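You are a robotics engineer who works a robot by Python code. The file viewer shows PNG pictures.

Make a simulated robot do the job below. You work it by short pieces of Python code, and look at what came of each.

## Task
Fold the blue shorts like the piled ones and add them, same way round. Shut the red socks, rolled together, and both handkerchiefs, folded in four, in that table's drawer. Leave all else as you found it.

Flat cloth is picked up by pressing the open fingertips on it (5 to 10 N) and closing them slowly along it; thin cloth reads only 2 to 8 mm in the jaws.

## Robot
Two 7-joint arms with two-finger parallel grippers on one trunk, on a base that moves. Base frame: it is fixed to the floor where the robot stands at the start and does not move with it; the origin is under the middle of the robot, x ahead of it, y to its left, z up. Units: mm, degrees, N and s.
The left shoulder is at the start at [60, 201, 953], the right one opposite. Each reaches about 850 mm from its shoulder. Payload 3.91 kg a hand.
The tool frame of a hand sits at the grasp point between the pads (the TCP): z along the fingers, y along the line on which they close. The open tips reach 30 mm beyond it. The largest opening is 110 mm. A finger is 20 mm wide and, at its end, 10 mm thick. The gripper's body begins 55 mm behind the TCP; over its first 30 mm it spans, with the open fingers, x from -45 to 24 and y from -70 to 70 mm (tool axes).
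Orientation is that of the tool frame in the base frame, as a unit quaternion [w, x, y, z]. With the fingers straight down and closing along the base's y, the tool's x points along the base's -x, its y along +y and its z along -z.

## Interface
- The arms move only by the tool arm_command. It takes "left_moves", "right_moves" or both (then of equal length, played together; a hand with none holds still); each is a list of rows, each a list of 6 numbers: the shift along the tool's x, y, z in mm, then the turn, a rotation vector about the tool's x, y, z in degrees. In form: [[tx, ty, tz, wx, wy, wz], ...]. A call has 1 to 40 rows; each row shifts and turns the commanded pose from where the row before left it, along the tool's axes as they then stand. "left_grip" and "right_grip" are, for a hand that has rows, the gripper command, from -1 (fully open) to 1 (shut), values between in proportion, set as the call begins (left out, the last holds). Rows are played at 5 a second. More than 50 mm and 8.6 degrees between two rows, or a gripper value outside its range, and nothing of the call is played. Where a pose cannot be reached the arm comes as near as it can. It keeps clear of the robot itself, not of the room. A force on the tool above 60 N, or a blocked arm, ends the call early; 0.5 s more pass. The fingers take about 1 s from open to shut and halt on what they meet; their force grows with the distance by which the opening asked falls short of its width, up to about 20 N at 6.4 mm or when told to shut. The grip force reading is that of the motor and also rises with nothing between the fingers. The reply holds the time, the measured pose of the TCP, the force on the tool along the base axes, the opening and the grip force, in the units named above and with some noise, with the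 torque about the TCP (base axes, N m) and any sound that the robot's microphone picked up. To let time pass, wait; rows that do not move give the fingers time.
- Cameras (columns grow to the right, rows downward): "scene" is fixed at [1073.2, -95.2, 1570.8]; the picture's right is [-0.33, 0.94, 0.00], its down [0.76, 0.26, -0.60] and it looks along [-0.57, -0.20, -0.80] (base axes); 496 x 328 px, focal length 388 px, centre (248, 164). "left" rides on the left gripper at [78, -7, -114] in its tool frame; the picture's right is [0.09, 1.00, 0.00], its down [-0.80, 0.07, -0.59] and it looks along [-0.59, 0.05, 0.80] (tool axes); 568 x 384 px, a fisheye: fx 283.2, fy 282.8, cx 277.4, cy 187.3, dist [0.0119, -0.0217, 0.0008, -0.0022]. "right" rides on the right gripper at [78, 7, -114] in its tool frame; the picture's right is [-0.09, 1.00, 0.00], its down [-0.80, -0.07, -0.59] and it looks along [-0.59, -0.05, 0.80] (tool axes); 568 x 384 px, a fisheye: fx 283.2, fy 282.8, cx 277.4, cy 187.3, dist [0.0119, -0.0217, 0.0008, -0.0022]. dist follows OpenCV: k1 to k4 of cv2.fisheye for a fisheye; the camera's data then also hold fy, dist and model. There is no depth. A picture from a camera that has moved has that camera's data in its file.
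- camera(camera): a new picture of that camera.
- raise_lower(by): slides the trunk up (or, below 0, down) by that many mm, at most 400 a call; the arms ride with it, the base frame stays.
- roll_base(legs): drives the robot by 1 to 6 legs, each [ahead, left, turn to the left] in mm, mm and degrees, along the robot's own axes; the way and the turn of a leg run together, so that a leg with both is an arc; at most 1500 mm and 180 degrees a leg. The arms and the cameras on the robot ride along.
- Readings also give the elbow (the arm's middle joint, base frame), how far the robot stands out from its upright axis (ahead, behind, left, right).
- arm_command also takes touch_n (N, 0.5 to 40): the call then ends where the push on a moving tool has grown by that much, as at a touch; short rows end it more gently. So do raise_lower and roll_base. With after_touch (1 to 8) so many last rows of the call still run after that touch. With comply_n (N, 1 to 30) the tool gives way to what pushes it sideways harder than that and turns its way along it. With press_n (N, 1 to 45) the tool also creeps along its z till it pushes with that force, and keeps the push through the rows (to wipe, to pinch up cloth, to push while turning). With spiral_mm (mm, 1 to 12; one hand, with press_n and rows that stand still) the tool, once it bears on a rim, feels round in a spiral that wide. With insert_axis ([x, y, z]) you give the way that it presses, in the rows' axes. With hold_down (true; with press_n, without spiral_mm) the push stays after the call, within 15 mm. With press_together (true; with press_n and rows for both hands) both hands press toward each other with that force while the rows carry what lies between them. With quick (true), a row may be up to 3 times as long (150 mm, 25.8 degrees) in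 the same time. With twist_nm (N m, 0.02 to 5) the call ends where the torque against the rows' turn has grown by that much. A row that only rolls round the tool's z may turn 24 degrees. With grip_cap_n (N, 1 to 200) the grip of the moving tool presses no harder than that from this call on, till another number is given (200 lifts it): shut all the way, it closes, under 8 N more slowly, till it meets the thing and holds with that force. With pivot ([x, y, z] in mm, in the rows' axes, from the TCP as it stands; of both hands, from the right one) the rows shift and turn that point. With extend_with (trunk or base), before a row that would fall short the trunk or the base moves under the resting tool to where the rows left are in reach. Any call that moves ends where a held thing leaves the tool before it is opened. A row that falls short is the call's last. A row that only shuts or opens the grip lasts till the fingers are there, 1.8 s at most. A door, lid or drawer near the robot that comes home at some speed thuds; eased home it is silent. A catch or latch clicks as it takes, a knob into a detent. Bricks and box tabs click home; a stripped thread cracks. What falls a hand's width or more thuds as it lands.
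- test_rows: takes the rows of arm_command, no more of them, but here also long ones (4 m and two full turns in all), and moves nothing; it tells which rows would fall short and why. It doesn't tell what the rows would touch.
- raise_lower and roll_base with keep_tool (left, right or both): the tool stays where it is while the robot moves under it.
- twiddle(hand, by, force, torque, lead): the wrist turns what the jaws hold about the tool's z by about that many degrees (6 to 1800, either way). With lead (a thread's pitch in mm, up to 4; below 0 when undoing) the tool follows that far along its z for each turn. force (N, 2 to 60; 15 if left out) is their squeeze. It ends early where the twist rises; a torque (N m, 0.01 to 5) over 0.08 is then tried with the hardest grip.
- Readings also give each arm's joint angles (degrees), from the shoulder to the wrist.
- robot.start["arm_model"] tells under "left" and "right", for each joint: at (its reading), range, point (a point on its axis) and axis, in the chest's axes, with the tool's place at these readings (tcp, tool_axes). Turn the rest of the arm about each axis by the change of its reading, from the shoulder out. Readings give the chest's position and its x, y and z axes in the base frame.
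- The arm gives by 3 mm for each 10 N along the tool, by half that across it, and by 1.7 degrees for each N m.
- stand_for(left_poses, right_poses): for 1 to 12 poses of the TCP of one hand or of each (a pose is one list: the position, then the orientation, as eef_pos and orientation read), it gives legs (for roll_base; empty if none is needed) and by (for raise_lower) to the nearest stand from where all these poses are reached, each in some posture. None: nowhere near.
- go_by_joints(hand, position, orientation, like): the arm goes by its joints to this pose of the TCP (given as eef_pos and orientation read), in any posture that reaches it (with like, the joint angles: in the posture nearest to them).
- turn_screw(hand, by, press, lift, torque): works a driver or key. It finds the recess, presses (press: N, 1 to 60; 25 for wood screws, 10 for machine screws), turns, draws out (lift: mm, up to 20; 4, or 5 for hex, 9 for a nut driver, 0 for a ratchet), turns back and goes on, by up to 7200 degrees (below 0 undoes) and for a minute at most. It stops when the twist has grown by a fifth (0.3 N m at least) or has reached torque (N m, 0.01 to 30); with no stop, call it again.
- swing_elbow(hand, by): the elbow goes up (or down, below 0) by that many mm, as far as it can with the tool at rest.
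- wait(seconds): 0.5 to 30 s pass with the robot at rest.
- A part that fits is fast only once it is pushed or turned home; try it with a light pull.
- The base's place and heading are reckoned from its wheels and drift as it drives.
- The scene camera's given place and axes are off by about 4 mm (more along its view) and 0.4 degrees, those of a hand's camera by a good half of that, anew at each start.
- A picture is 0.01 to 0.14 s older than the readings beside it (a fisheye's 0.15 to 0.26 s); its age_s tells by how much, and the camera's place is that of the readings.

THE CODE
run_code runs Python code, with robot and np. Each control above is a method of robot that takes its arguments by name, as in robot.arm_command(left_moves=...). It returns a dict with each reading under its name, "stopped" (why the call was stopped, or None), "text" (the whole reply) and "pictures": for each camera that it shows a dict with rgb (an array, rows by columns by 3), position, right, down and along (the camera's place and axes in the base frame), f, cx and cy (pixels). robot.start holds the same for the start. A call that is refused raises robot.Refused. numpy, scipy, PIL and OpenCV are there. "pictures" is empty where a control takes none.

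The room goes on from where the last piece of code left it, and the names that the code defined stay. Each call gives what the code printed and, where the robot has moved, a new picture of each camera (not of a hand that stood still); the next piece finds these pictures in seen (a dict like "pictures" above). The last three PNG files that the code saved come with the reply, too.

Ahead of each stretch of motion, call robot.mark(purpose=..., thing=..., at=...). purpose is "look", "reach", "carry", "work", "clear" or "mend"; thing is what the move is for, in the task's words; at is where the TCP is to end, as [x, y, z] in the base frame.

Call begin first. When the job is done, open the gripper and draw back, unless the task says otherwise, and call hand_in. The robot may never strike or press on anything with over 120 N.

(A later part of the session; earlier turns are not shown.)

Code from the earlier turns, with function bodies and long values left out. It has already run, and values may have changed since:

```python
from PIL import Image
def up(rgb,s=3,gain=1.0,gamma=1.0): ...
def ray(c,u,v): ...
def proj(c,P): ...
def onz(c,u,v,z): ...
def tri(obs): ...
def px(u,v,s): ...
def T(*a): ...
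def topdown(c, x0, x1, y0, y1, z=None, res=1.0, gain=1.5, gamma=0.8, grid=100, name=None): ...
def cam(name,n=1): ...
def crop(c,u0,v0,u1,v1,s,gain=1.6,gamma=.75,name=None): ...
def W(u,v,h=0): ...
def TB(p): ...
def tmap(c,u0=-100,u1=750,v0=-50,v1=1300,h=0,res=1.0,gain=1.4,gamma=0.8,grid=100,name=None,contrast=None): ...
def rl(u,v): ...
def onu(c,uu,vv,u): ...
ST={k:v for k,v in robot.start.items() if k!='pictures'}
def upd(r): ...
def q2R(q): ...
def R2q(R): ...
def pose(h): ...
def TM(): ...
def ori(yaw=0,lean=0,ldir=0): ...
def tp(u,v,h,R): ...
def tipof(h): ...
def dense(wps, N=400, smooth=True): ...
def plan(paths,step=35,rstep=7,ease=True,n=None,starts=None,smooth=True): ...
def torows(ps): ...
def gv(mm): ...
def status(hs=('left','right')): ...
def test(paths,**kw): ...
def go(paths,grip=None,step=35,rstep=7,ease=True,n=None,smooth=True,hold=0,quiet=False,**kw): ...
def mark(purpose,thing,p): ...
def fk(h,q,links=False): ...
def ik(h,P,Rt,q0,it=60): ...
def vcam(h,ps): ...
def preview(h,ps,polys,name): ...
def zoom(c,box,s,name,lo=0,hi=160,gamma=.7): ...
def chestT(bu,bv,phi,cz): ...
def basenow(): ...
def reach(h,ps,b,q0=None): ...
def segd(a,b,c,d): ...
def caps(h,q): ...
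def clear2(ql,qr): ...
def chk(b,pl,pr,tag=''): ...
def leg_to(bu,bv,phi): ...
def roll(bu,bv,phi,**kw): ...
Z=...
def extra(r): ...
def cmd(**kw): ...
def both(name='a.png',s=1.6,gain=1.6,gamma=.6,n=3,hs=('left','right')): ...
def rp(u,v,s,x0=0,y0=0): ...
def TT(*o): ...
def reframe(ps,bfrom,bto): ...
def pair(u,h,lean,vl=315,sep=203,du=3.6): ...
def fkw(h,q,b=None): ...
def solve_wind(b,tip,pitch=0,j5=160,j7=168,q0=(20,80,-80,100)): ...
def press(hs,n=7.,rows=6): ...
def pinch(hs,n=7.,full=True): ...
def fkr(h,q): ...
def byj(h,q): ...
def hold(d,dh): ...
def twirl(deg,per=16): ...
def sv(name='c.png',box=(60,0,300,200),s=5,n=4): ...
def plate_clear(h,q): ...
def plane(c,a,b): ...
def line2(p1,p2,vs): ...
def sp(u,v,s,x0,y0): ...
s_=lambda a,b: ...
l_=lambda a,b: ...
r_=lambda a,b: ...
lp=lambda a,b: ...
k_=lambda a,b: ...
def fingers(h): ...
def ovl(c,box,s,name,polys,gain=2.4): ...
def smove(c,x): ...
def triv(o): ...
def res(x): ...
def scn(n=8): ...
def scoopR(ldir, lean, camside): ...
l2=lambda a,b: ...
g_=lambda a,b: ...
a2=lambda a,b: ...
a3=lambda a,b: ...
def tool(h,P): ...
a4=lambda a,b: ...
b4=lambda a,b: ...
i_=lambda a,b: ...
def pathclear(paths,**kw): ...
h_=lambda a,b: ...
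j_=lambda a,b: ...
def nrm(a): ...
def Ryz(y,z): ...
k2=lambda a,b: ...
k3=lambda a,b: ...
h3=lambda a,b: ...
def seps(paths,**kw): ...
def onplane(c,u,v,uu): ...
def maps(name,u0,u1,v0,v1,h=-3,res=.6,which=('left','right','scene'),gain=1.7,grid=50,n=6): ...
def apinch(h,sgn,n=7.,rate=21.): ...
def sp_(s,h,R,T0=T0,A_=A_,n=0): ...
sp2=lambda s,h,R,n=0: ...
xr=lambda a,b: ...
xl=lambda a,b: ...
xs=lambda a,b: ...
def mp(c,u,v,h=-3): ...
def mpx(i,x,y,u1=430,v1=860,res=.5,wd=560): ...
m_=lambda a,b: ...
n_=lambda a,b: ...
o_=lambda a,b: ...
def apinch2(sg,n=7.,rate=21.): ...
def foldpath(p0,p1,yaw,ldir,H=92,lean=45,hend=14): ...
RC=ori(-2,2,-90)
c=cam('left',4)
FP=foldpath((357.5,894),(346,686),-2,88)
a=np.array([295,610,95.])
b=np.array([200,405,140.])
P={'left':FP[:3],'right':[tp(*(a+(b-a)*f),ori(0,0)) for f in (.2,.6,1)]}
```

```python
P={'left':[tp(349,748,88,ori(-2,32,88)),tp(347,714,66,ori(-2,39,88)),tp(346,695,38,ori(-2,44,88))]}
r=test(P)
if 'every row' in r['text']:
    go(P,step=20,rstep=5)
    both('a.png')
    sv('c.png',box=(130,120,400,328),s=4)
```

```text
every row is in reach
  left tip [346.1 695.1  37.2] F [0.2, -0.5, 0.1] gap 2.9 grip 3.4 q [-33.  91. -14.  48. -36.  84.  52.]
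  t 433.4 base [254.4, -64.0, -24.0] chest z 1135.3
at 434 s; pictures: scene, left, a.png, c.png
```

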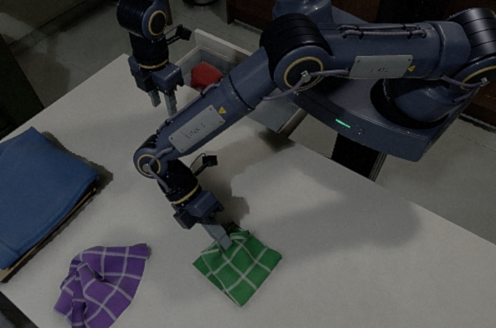

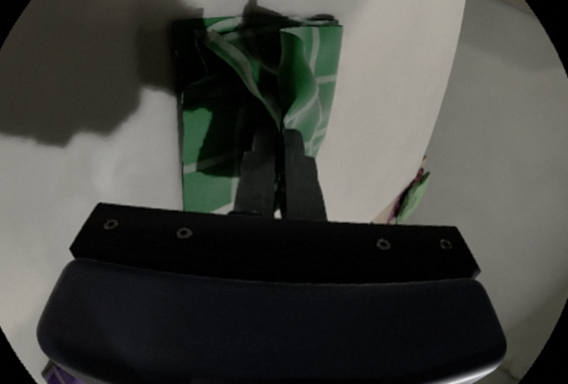

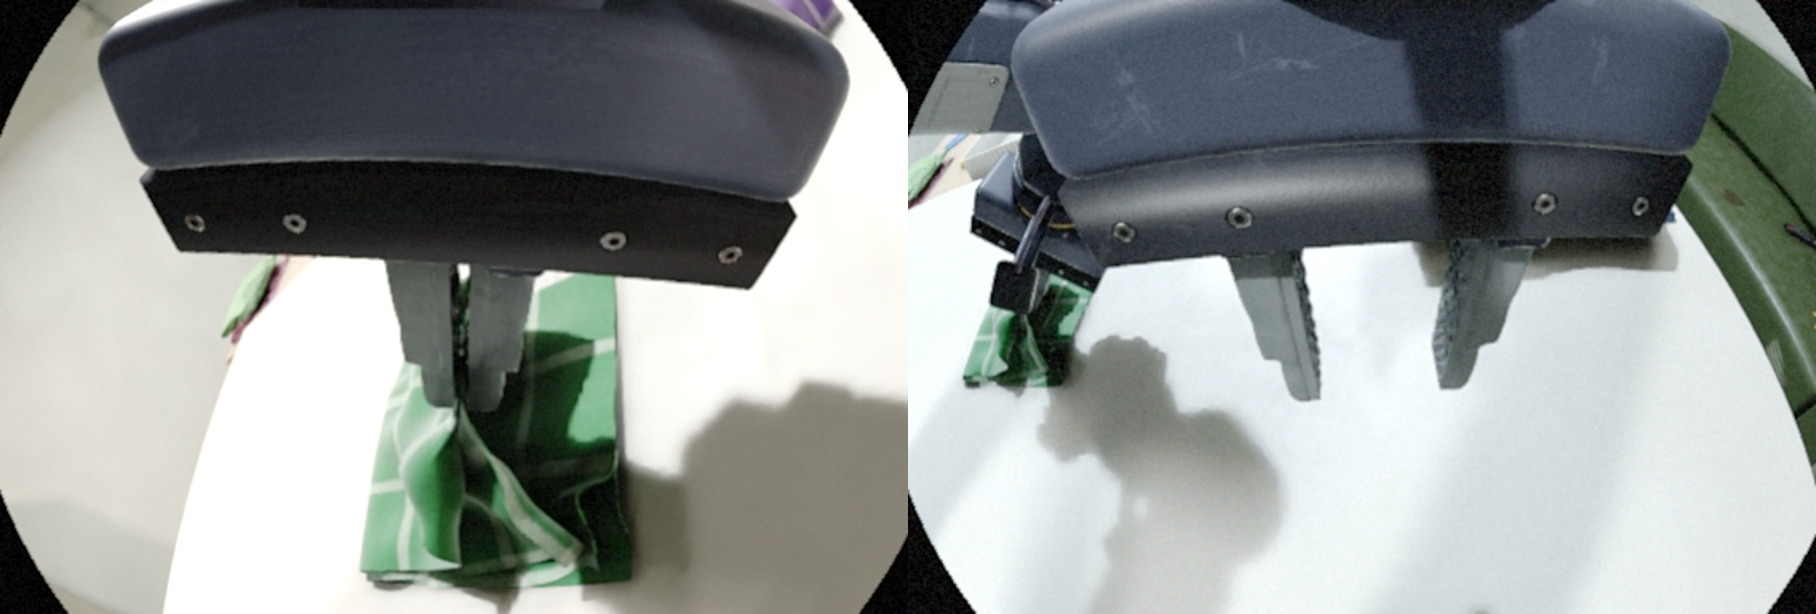

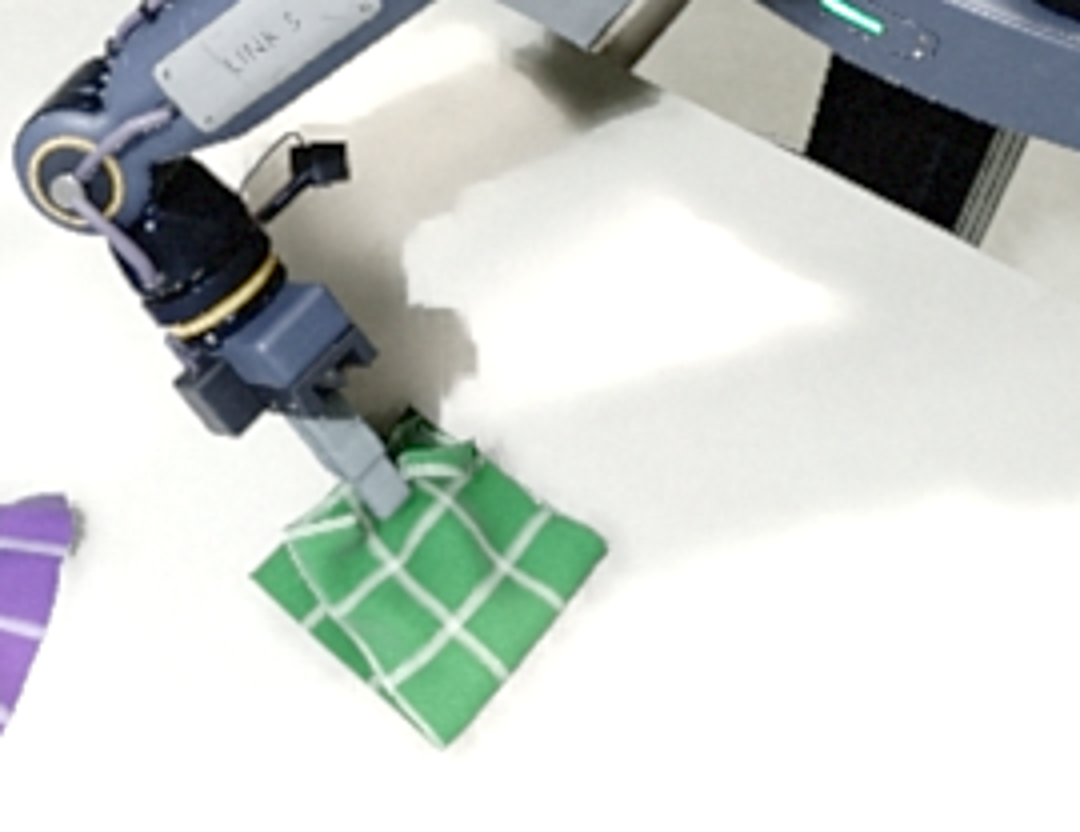

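```python
cs=maps('b.png',250,450,610,830,res=.4,grid=20,h=2,gain=2.0)
```

```text
at 434 s; pictures: b.png
```

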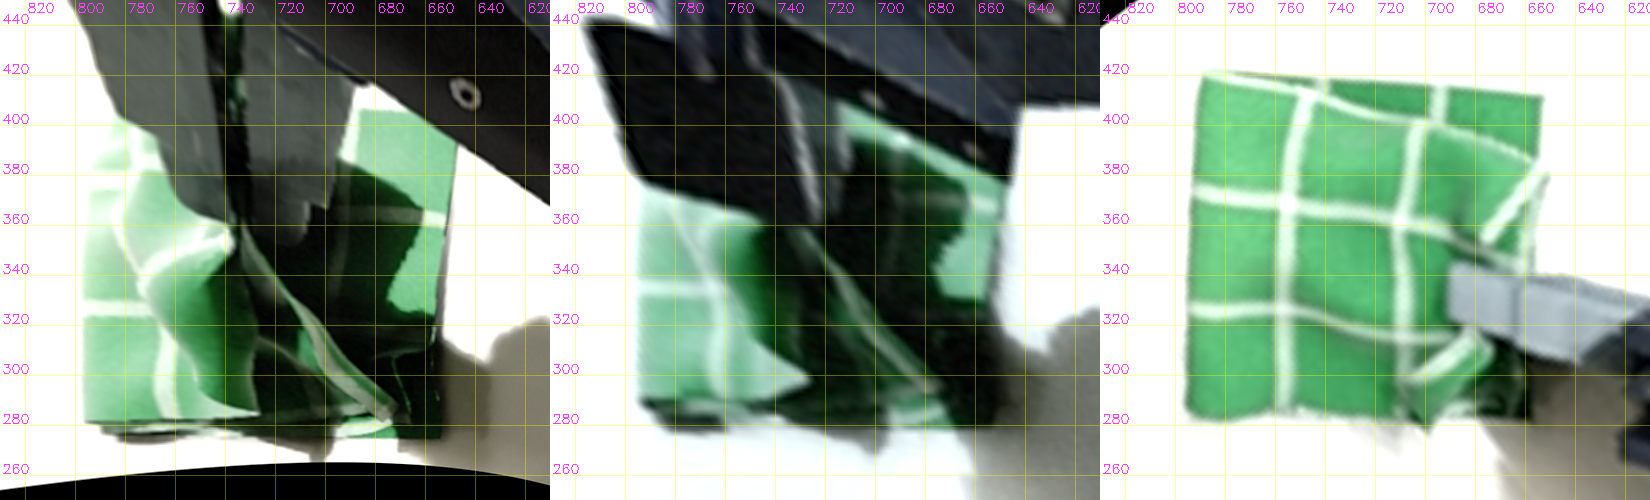

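```python
RE=ori(-2,46,88)
P={'left':[tp(345,687,16,RE)]}
r=test({'left':P['left']+[tp(344,655,40,RE)]})
if 'every row' in r['text']:
    go(P,n=3)
    c=cam('left',4);a=np.array(up(c['rgb'][::-1,::-1][130:384,190:450],3,2.2,.6))
    mark('clear','green handkerchief',tp(344,655,40,RE)[0])
    cmd(left_moves=[Z],left_grip=gv(16));status(['left'])
    c=cam('left',4);b=np.array(up(c['rgb'][::-1,::-1][130:384,190:450],3,2.2,.6))
    Image.fromarray(np.hstack([a,b])).save('a.png')
    sv('c.png',box=(170,200,310,328),s=7)
```

```text
every row is in reach
  left tip [345.4 686.9  16.6] F [-0.2, -0.4, 0.2] gap 2.9 grip 4.0 q [-33.  97. -15.  40. -36.  88.  52.]
  t 434.7 base [254.5, -64.0, -24.0] chest z 1135.3
  left tip [345.5 686.9  16.8] F [-0.3, -0.4, 0.3] gap 15.9 grip 0.0 q [-32.  97. -15.  39. -36.  88.  52.]
  t 435.4 base [254.5, -64.0, -24.0] chest z 1135.3
at 435 s; pictures: scene, left, a.png, c.png
```

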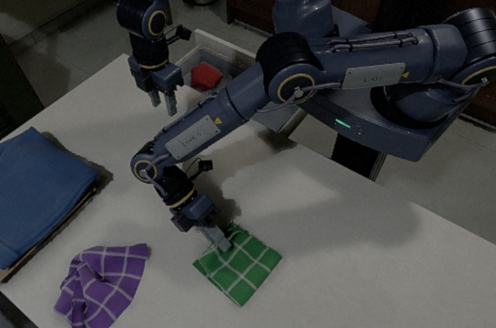

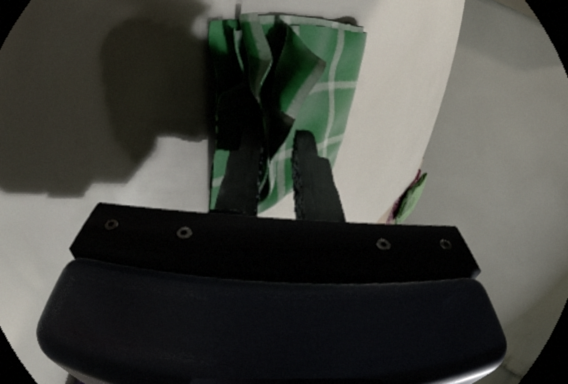

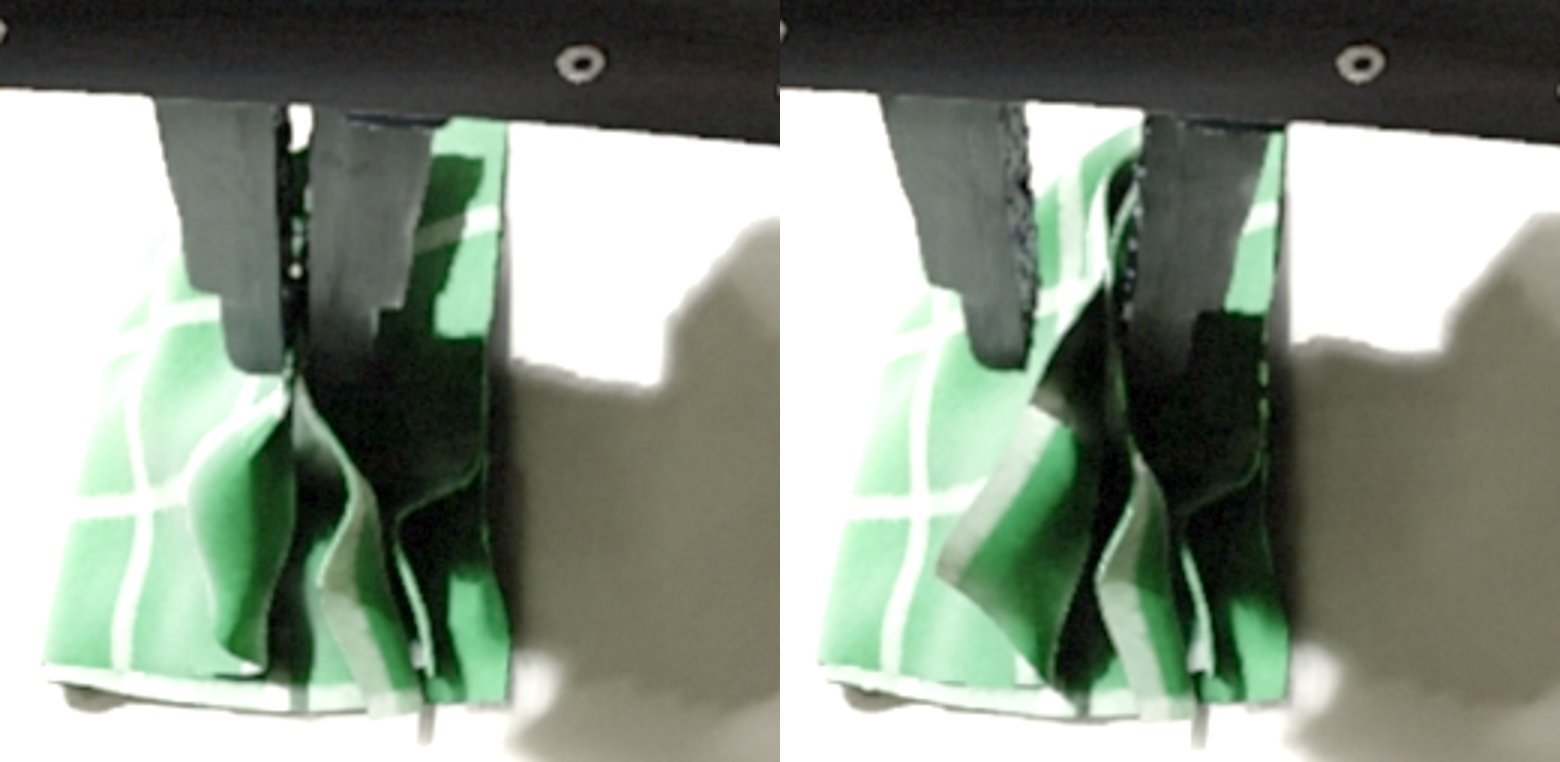

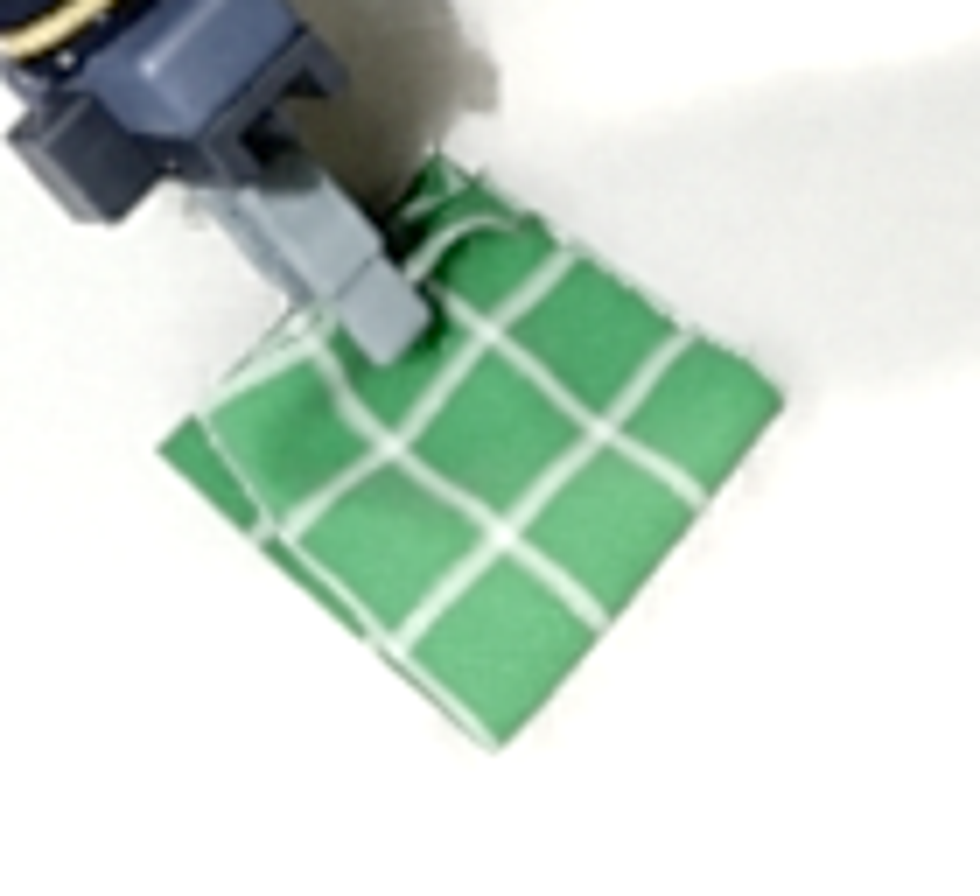

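```python
P={'left':[tp(344,668,16,RE),tp(342,648,22,ori(-2,44,88)),tp(338,640,50,ori(-2,38,88)),tp(325,690,110,ori(-2,22,88)),tp(310,790,130,ori(0,8,88)),tp(300,860,120,ori(0,0))],
   'right':[pose('right')]*3+[tp(205,415,138,ori(0)),tp(250,500,115,ori(-1)),tp(320,610,70,ori(-2))]}
r=test(P);pathclear(P)
```

```text
every row is in reach
clear min 31 end 90 {'left': array([ -9.,  40., -13., 102., -19.,  40.,  22.]), 'right': array([-23.,  62.,  -9.,  82., -16.,  44.,  25.])}
at 435 s; pictures: scene
```

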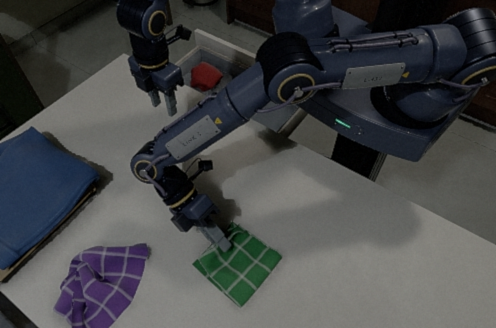

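```python
mark('clear','green handkerchief',P['left'][-1][0])
go({'left':P['left'][:2]},step=14,quiet=True)
mark('reach','green handkerchief',P['right'][-1][0])
go({'left':P['left'][2:],'right':P['right'][2:]},step=36,grip={'right':44})
both('a.png')
cs=maps('b.png',250,450,610,830,res=.4,grid=20,h=2,gain=1.7)
```

```text
left tip [298.9 860.9 119.9] F [-0.2, 0.1, -0.1] gap 15.9 grip 0.0 q [ -2.  39.  -3. 103. -28.  41.  29.]
  right tip [320.  609.4  70. ] F [0.4, -1.0, -0.3] gap 43.7 grip 0.0 q [-22.  61.  -8.  83. -18.  43.  26.]
  t 440.4 base [254.5, -64.0, -24.0] chest z 1134.3
at 440 s; pictures: scene, right, left, a.png, b.png
```

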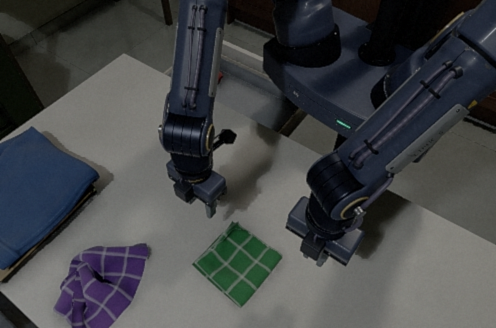

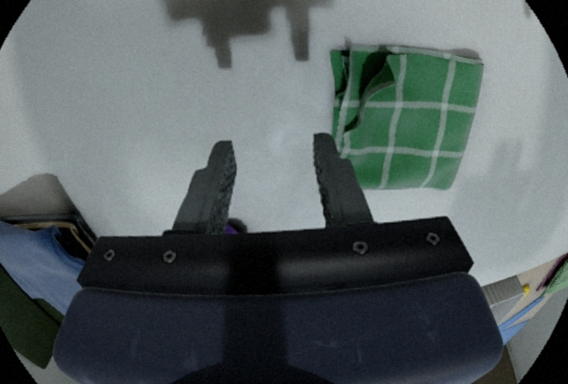

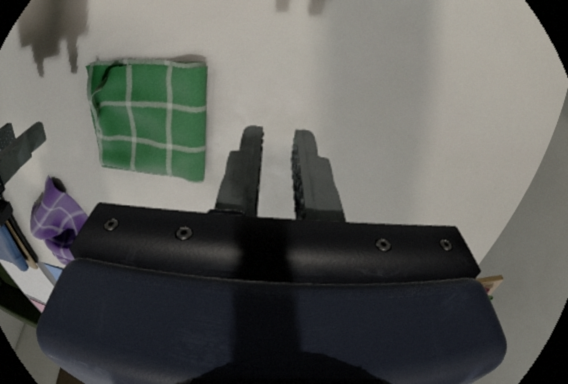

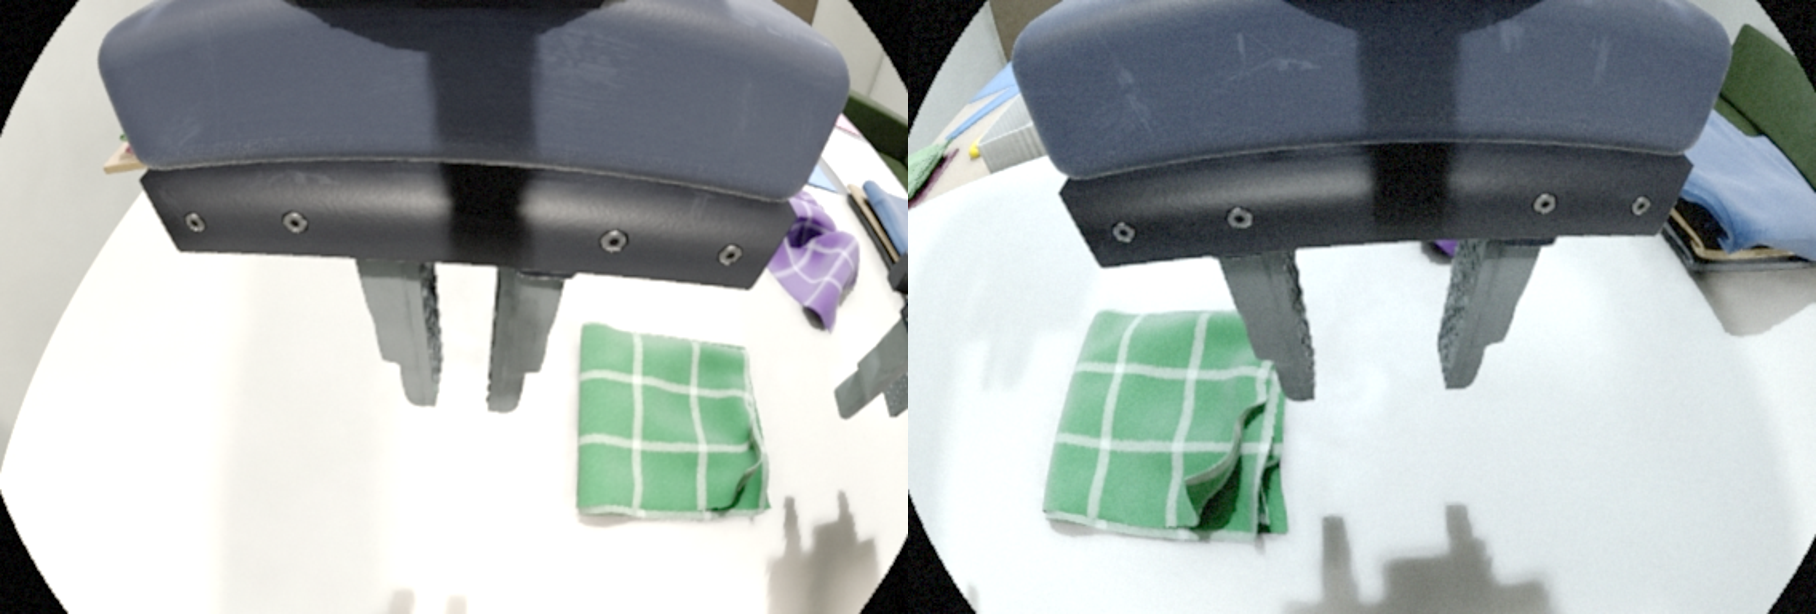

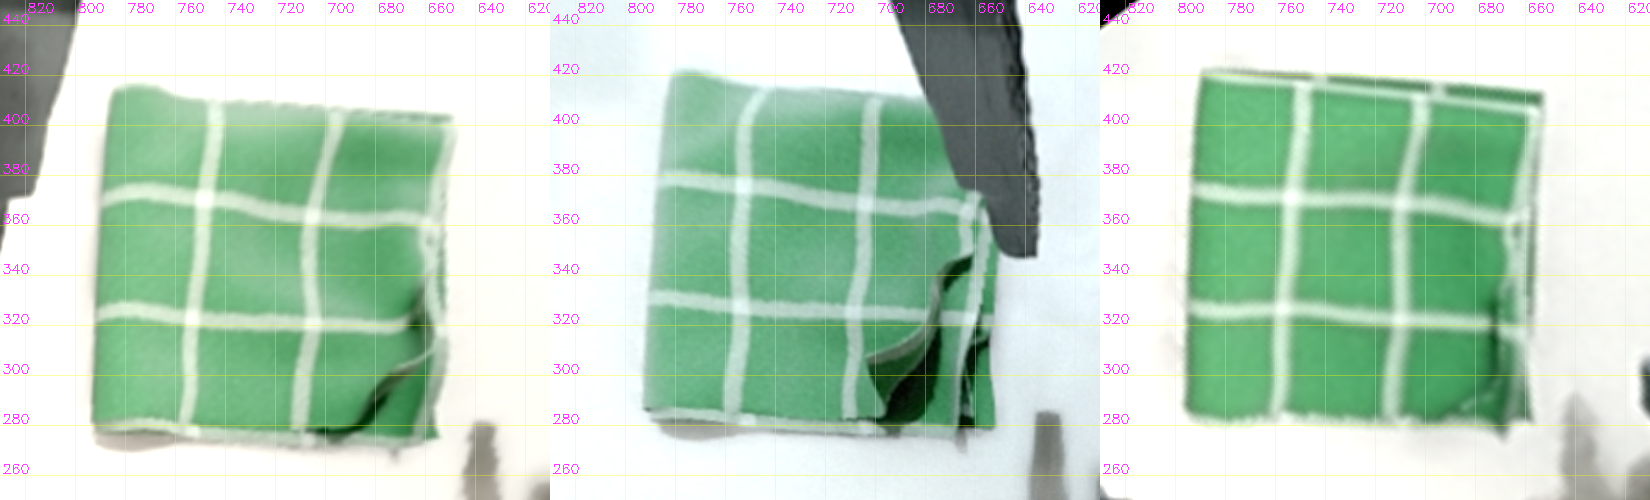

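```python
RG=ori(-2,2,88)
P={'right':[tp(330,650,52,ori(-2,1,88)),tp(338,669,36,RG),tp(339,669.5,8,RG)]}
r=test(P);pathclear(P)
mark('reach','green handkerchief',tp(339,669.5,-2,RG)[0])
go(P,step=22)
c=cam('right',4);a=np.array(up(c['rgb'][::-1,::-1][130:330,200:400],4,1.8,.6))
Image.fromarray(a).save('a.png')
cs=maps('b.png',250,450,610,830,res=.4,grid=20,h=0,gain=1.7)
```

```text
every row is in reach
clear min 62 end 69 {'left': array([ -2.,  39.,  -3., 103., -28.,  41.,  29.]), 'right': array([-23.,  75.,  -6.,  70., -16.,  43.,  28.])}
  right tip [339.5 669.3   7.8] F [0.2, -1.4, -0.2] gap 43.7 grip 0.1 q [-24.  74.  -6.  72. -16.  42.  29.]
  t 442.1 base [254.4, -64.0, -24.0] chest z 1134.3
at 442 s; pictures: scene, right, a.png, b.png
```

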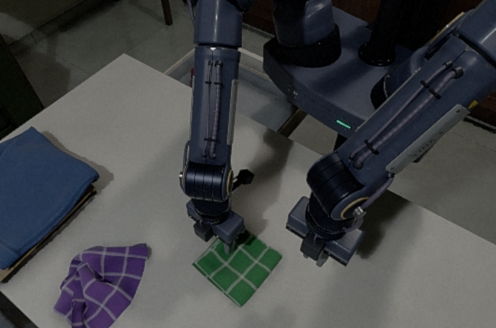

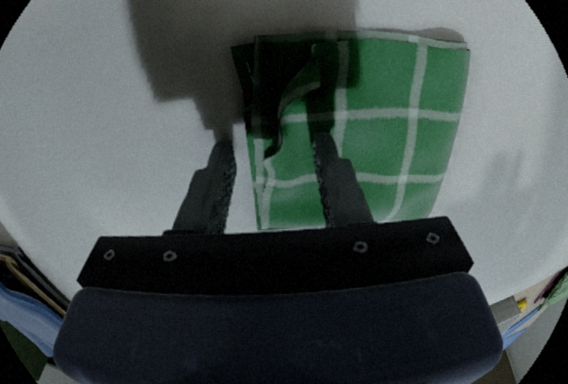

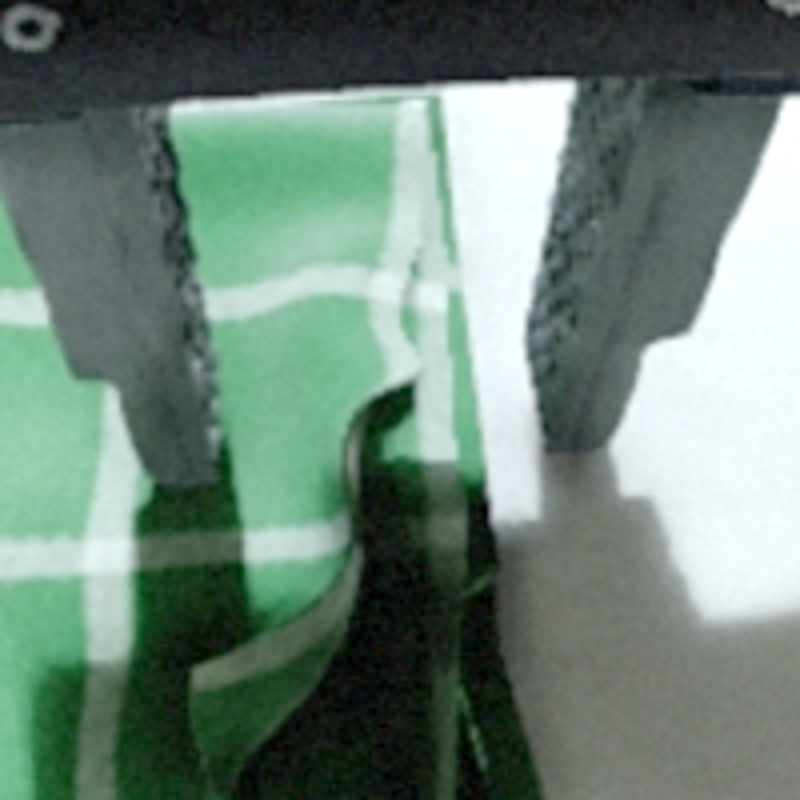

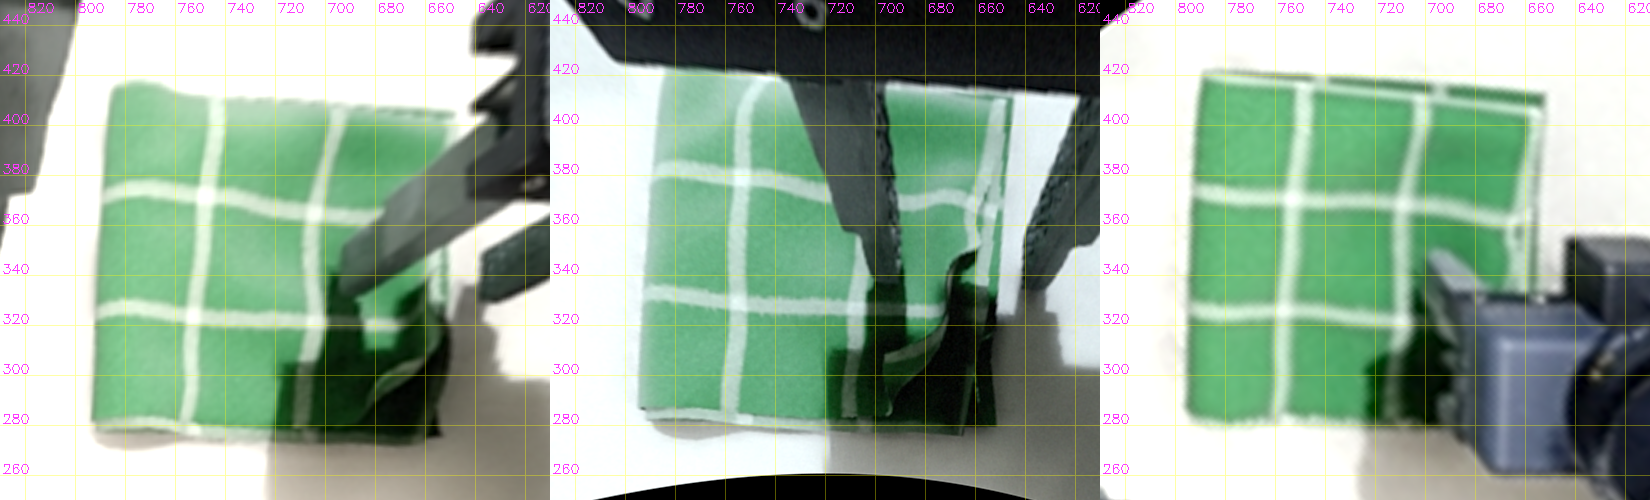

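```python
go({'right':[tp(340,666,1.5,RG)]},n=3,quiet=True)
press(['right'],n=6,rows=4)
def apinch3(h,sgn,n=8.,rate=21.,mid=15.):
    g=ST[h+'_finger_gap'];d=(g-mid)/2;N=max(2,int(round((g-mid)/rate*5)))
    cmd(**{h+'_moves':[[0,sgn*d/N,0,0,0,0]]*N+[Z]*1,h+'_grip':gv(mid)},press_n=n,grip_cap_n=7.8);status([h])
mark('work','green handkerchief',tp(340,685,-2,RG)[0])
apinch3('right',1)
c=cam('right',4);a=np.array(up(c['rgb'][::-1,::-1][130:330,200:400],4,2.2,.6))
c=cam('left',6);b=np.array(up(c['rgb'][::-1,::-1][215:335,420:540],6.667,2.,.6))
Image.fromarray(np.hstack([a,b[:800,:800]])).save('a.png')
```

```text
right tip [339.6 666.3  -2.8] F [-1.1, -2.9, 9.5] gap 43.7 grip 0.1 q [-22.  75.  -6.  71. -16.  41.  28.]
  t 444.0 base [254.4, -64.0, -24.0] chest z 1134.6
  right tip [341.1 681.5  -2.3] F [0.9, -1.6, 7.9] gap 14.8 grip 2.5 q [-24.  76.  -6.  70. -16.  42.  29.]
  t 446.0 base [254.5, -64.0, -24.0] chest z 1134.4
at 446 s; pictures: scene, right, a.png
```

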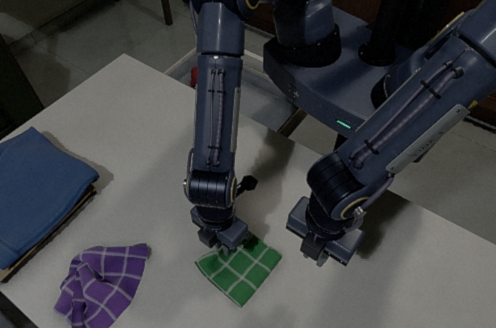

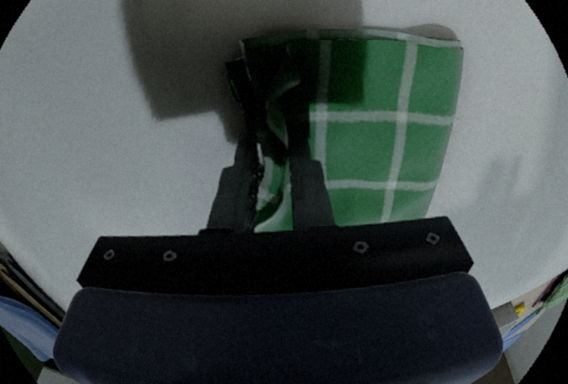

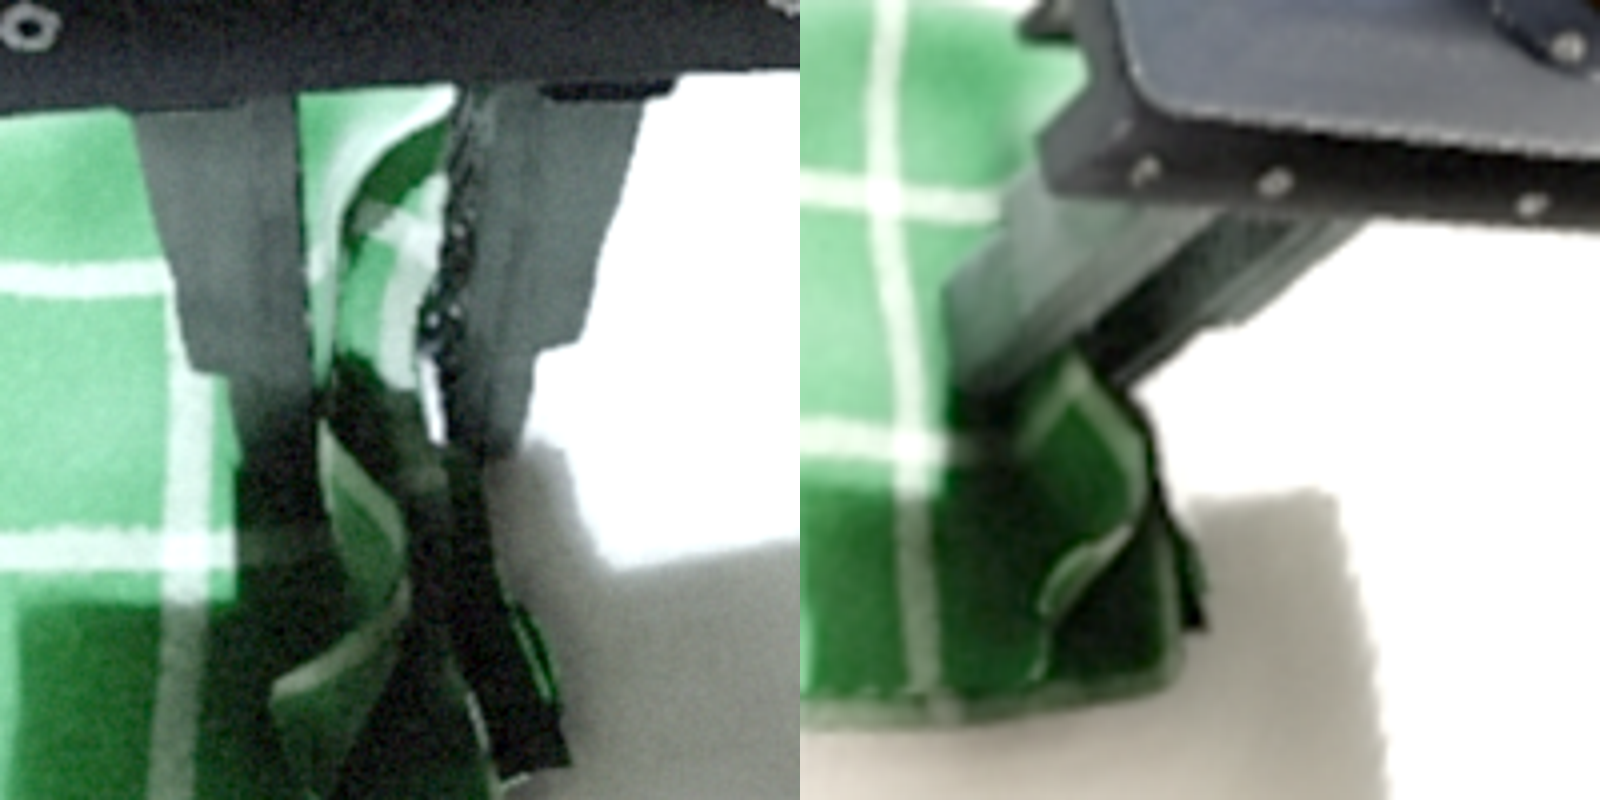

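```python
cmd(right_moves=[[0,1.5,0,0,0,0],[0,1.5,0,0,0,0],Z,Z],right_grip=1,press_n=8,grip_cap_n=200);status(['right'])
c=cam('right',4);a=np.array(up(c['rgb'][::-1,::-1][130:330,200:400],4,2.2,.6))
Image.fromarray(a).save('b.png')
```

```text
right tip [341.1 683.3  -2.2] F [-0.2, -3.2, 7.8] gap 11.4 grip 20.2 q [-24.  76.  -6.  70. -16.  42.  29.]
  t 446.9 base [254.4, -64.0, -24.0] chest z 1134.3
at 447 s; pictures: scene, right, b.png
```

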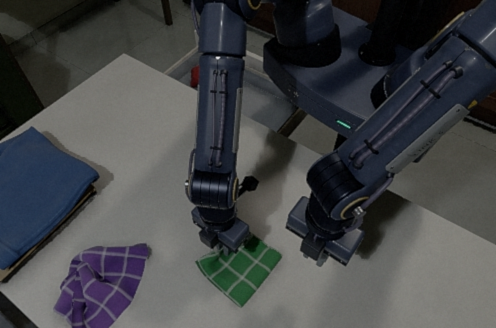

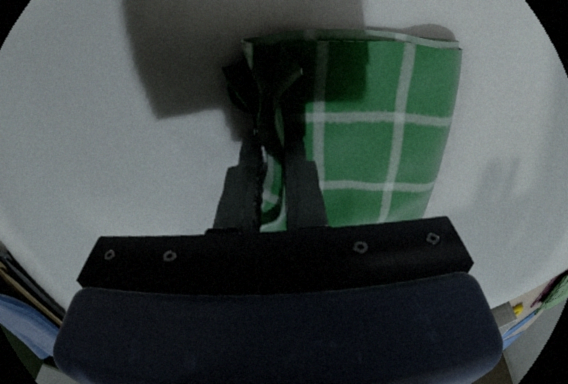

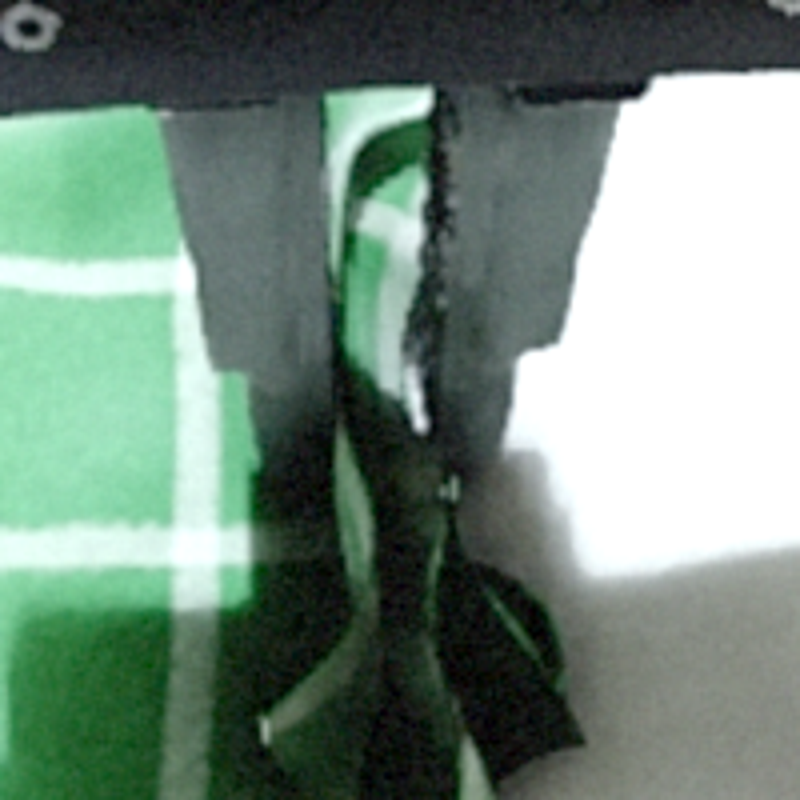

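```python
mark('carry','green handkerchief',tp(341,692,35,RG)[0])
go({'right':[tp(341,685,12,RG),tp(341,692,35,RG)]},n=5)
c=cam('right',6);a=np.array(up(c['rgb'][::-1,::-1][130:380,170:420],3.2,2.2,.6))
c=cam('left',6);b=np.array(up(c['rgb'][::-1,::-1][185:345,380:540],5,2.,.6))
Image.fromarray(np.hstack([a,b[:800,:800]])).save('a.png')
sv('c.png',box=(170,200,310,328),s=7,n=8)
```

```text
right tip [339.8 693.   31.4] F [0.2, -1.2, -0.4] gap 4.2 grip 19.7 q [-26.  73.  -6.  70. -15.  46.  30.]
  t 448.5 base [254.5, -64.0, -24.0] chest z 1134.3
  off by right [-0.6  1.4 -3.6]
at 449 s; pictures: scene, right, a.png, c.png
```

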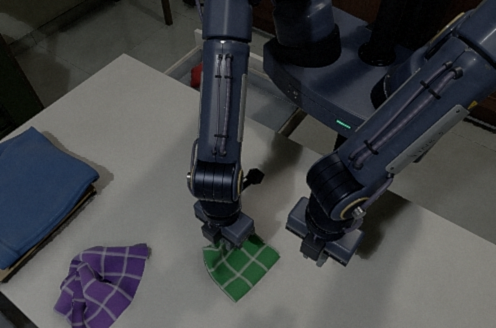

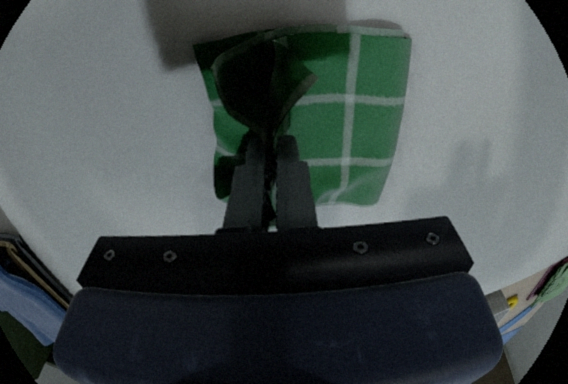

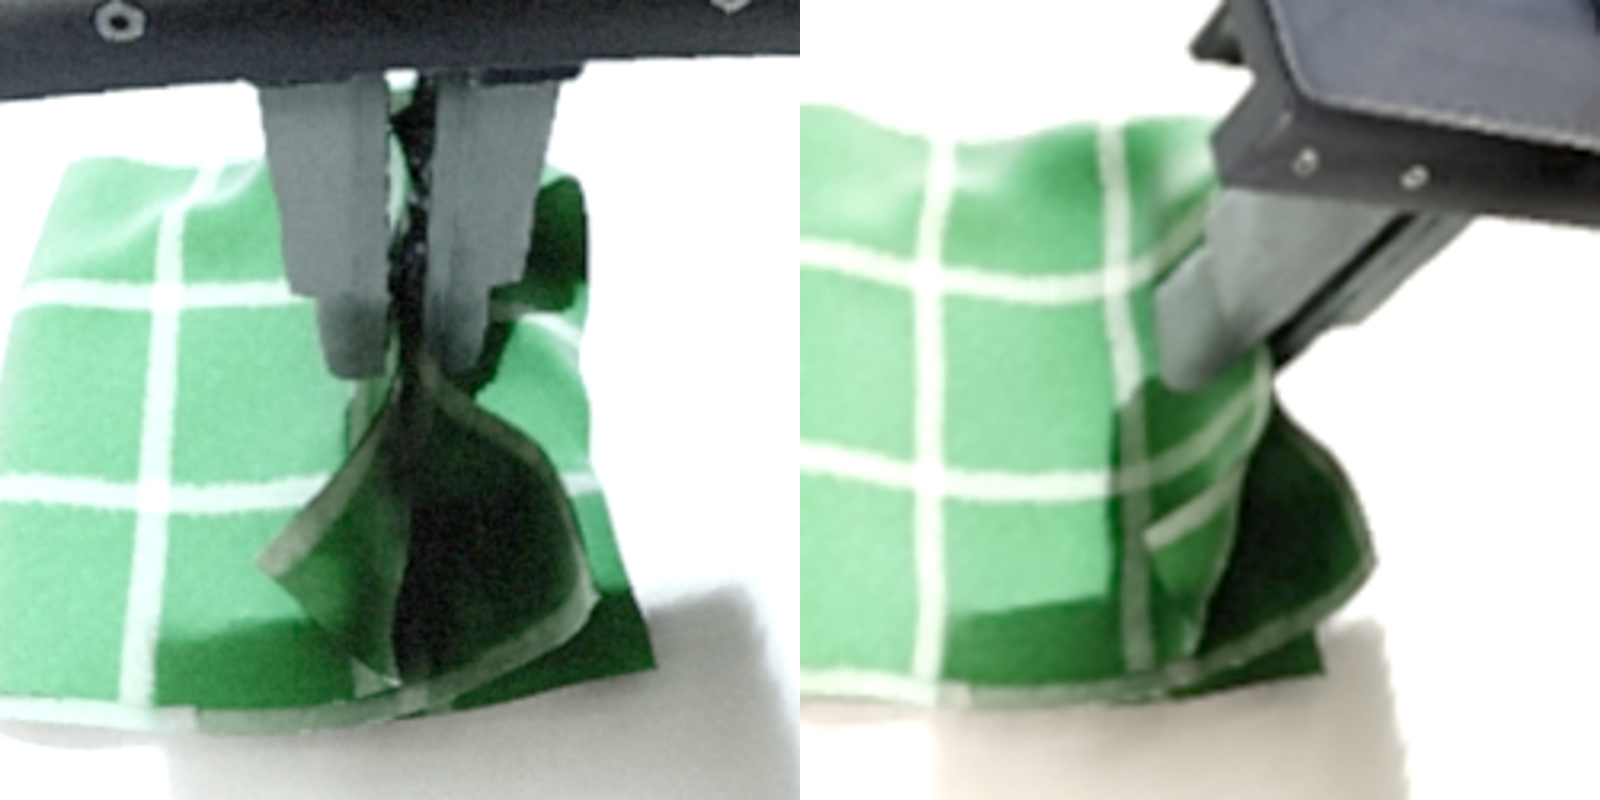

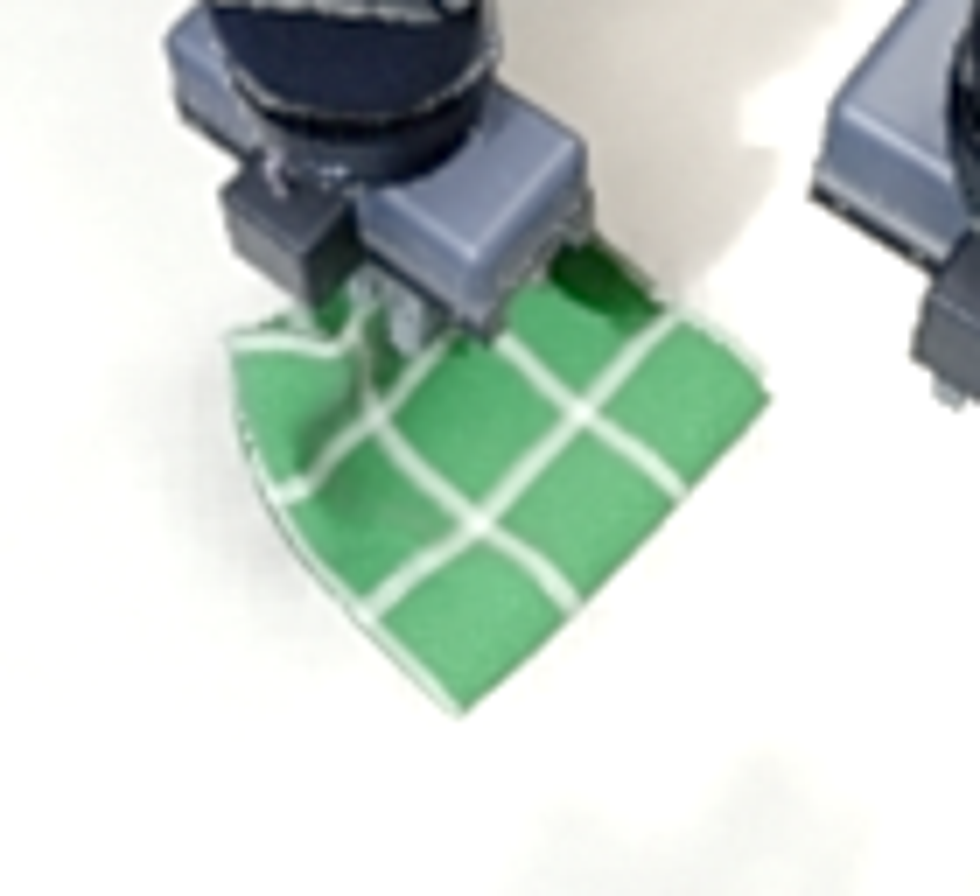

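```python
RG0=ori(-2,0)
A=[tp(338,708,100,RG0),tp(330,695,200,RG0),tp(305,660,285,ori(0))]
B=[tp(200,520,295,ori(0)),tp(60,385,292,ori(0)),tp(-70,305,280,ori(0,4,90)),tp(-98,290,230,ori(0,6,90)),tp(-100,288,135,ori(0,8,90))]
C=[tp(-100,305,85,ori(0,12,90)),tp(-100,345,30,ori(0,17,90)),tp(-100,392,-22,ori(0,20,90)),tp(-100,350,-42,ori(0,25,90)),tp(-100,310,-80,ori(0,29,90)),tp(-100,295,-118,ori(0,30,90))]
r=test({'right':A+B});pathclear({'right':A+B})
r=test({'right':A+B+C},step=48,rstep=8);pathclear({'right':A+B+C})
```

```text
every row is in reach
clear min -2 end 293 {'left': array([ -2.,  39.,  -3., 103., -28.,  41.,  29.]), 'right': array([ -44.,  -16., -103.,  132.,  -36.,   39.,  -41.])}
every row is in reach
clear min -2 end 293 {'left': array([ -2.,  39.,  -3., 103., -28.,  41.,  29.]), 'right': array([ -70.,  -76., -131.,   99.,  -70.,   55.,  -33.])}
at 449 s; pictures: scene
```

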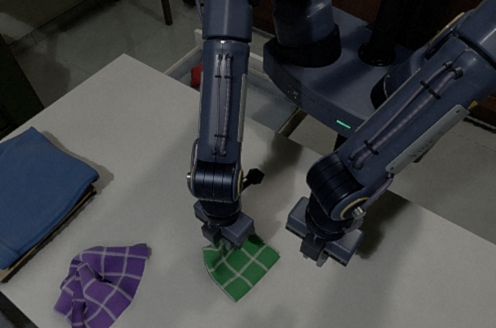

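```python
A=[tp(338,700,100,RG0),tp(330,688,200,RG0),tp(305,650,288,ori(0))]
P={'right':A,'left':[tp(295,890,120,ori(0)),tp(292,900,120,ori(0)),tp(292,900,120,ori(0))]}
if pathclear(P)>20:
    mark('carry','green handkerchief',A[-1][0])
    go(P,step=26)
    both('a.png')
    sv('c.png',box=(120,100,340,320),s=5,n=8)
```

```text
clear min 34 end 121 {'left': array([  2.,  37.,  -4., 105., -28.,  40.,  24.]), 'right': array([-33.,  44.,  -6.,  74., -14.,  73.,  26.])}
  right tip [304.7 648.8 288.1] F [0.5, -1.2, -0.7] gap 4.2 grip 19.8 q [-33.  42.  -5.  76. -14.  72.  26.]
  left tip [291.8 900.2 119.6] F [0.0, -0.1, -0.4] gap 15.9 grip 0.0 q [  2.  36.  -4. 105. -28.  40.  24.]
  t 451.5 base [254.5, -64.0, -24.0] chest z 1134.3
at 453 s; pictures: scene, right, left, a.png, c.png
```

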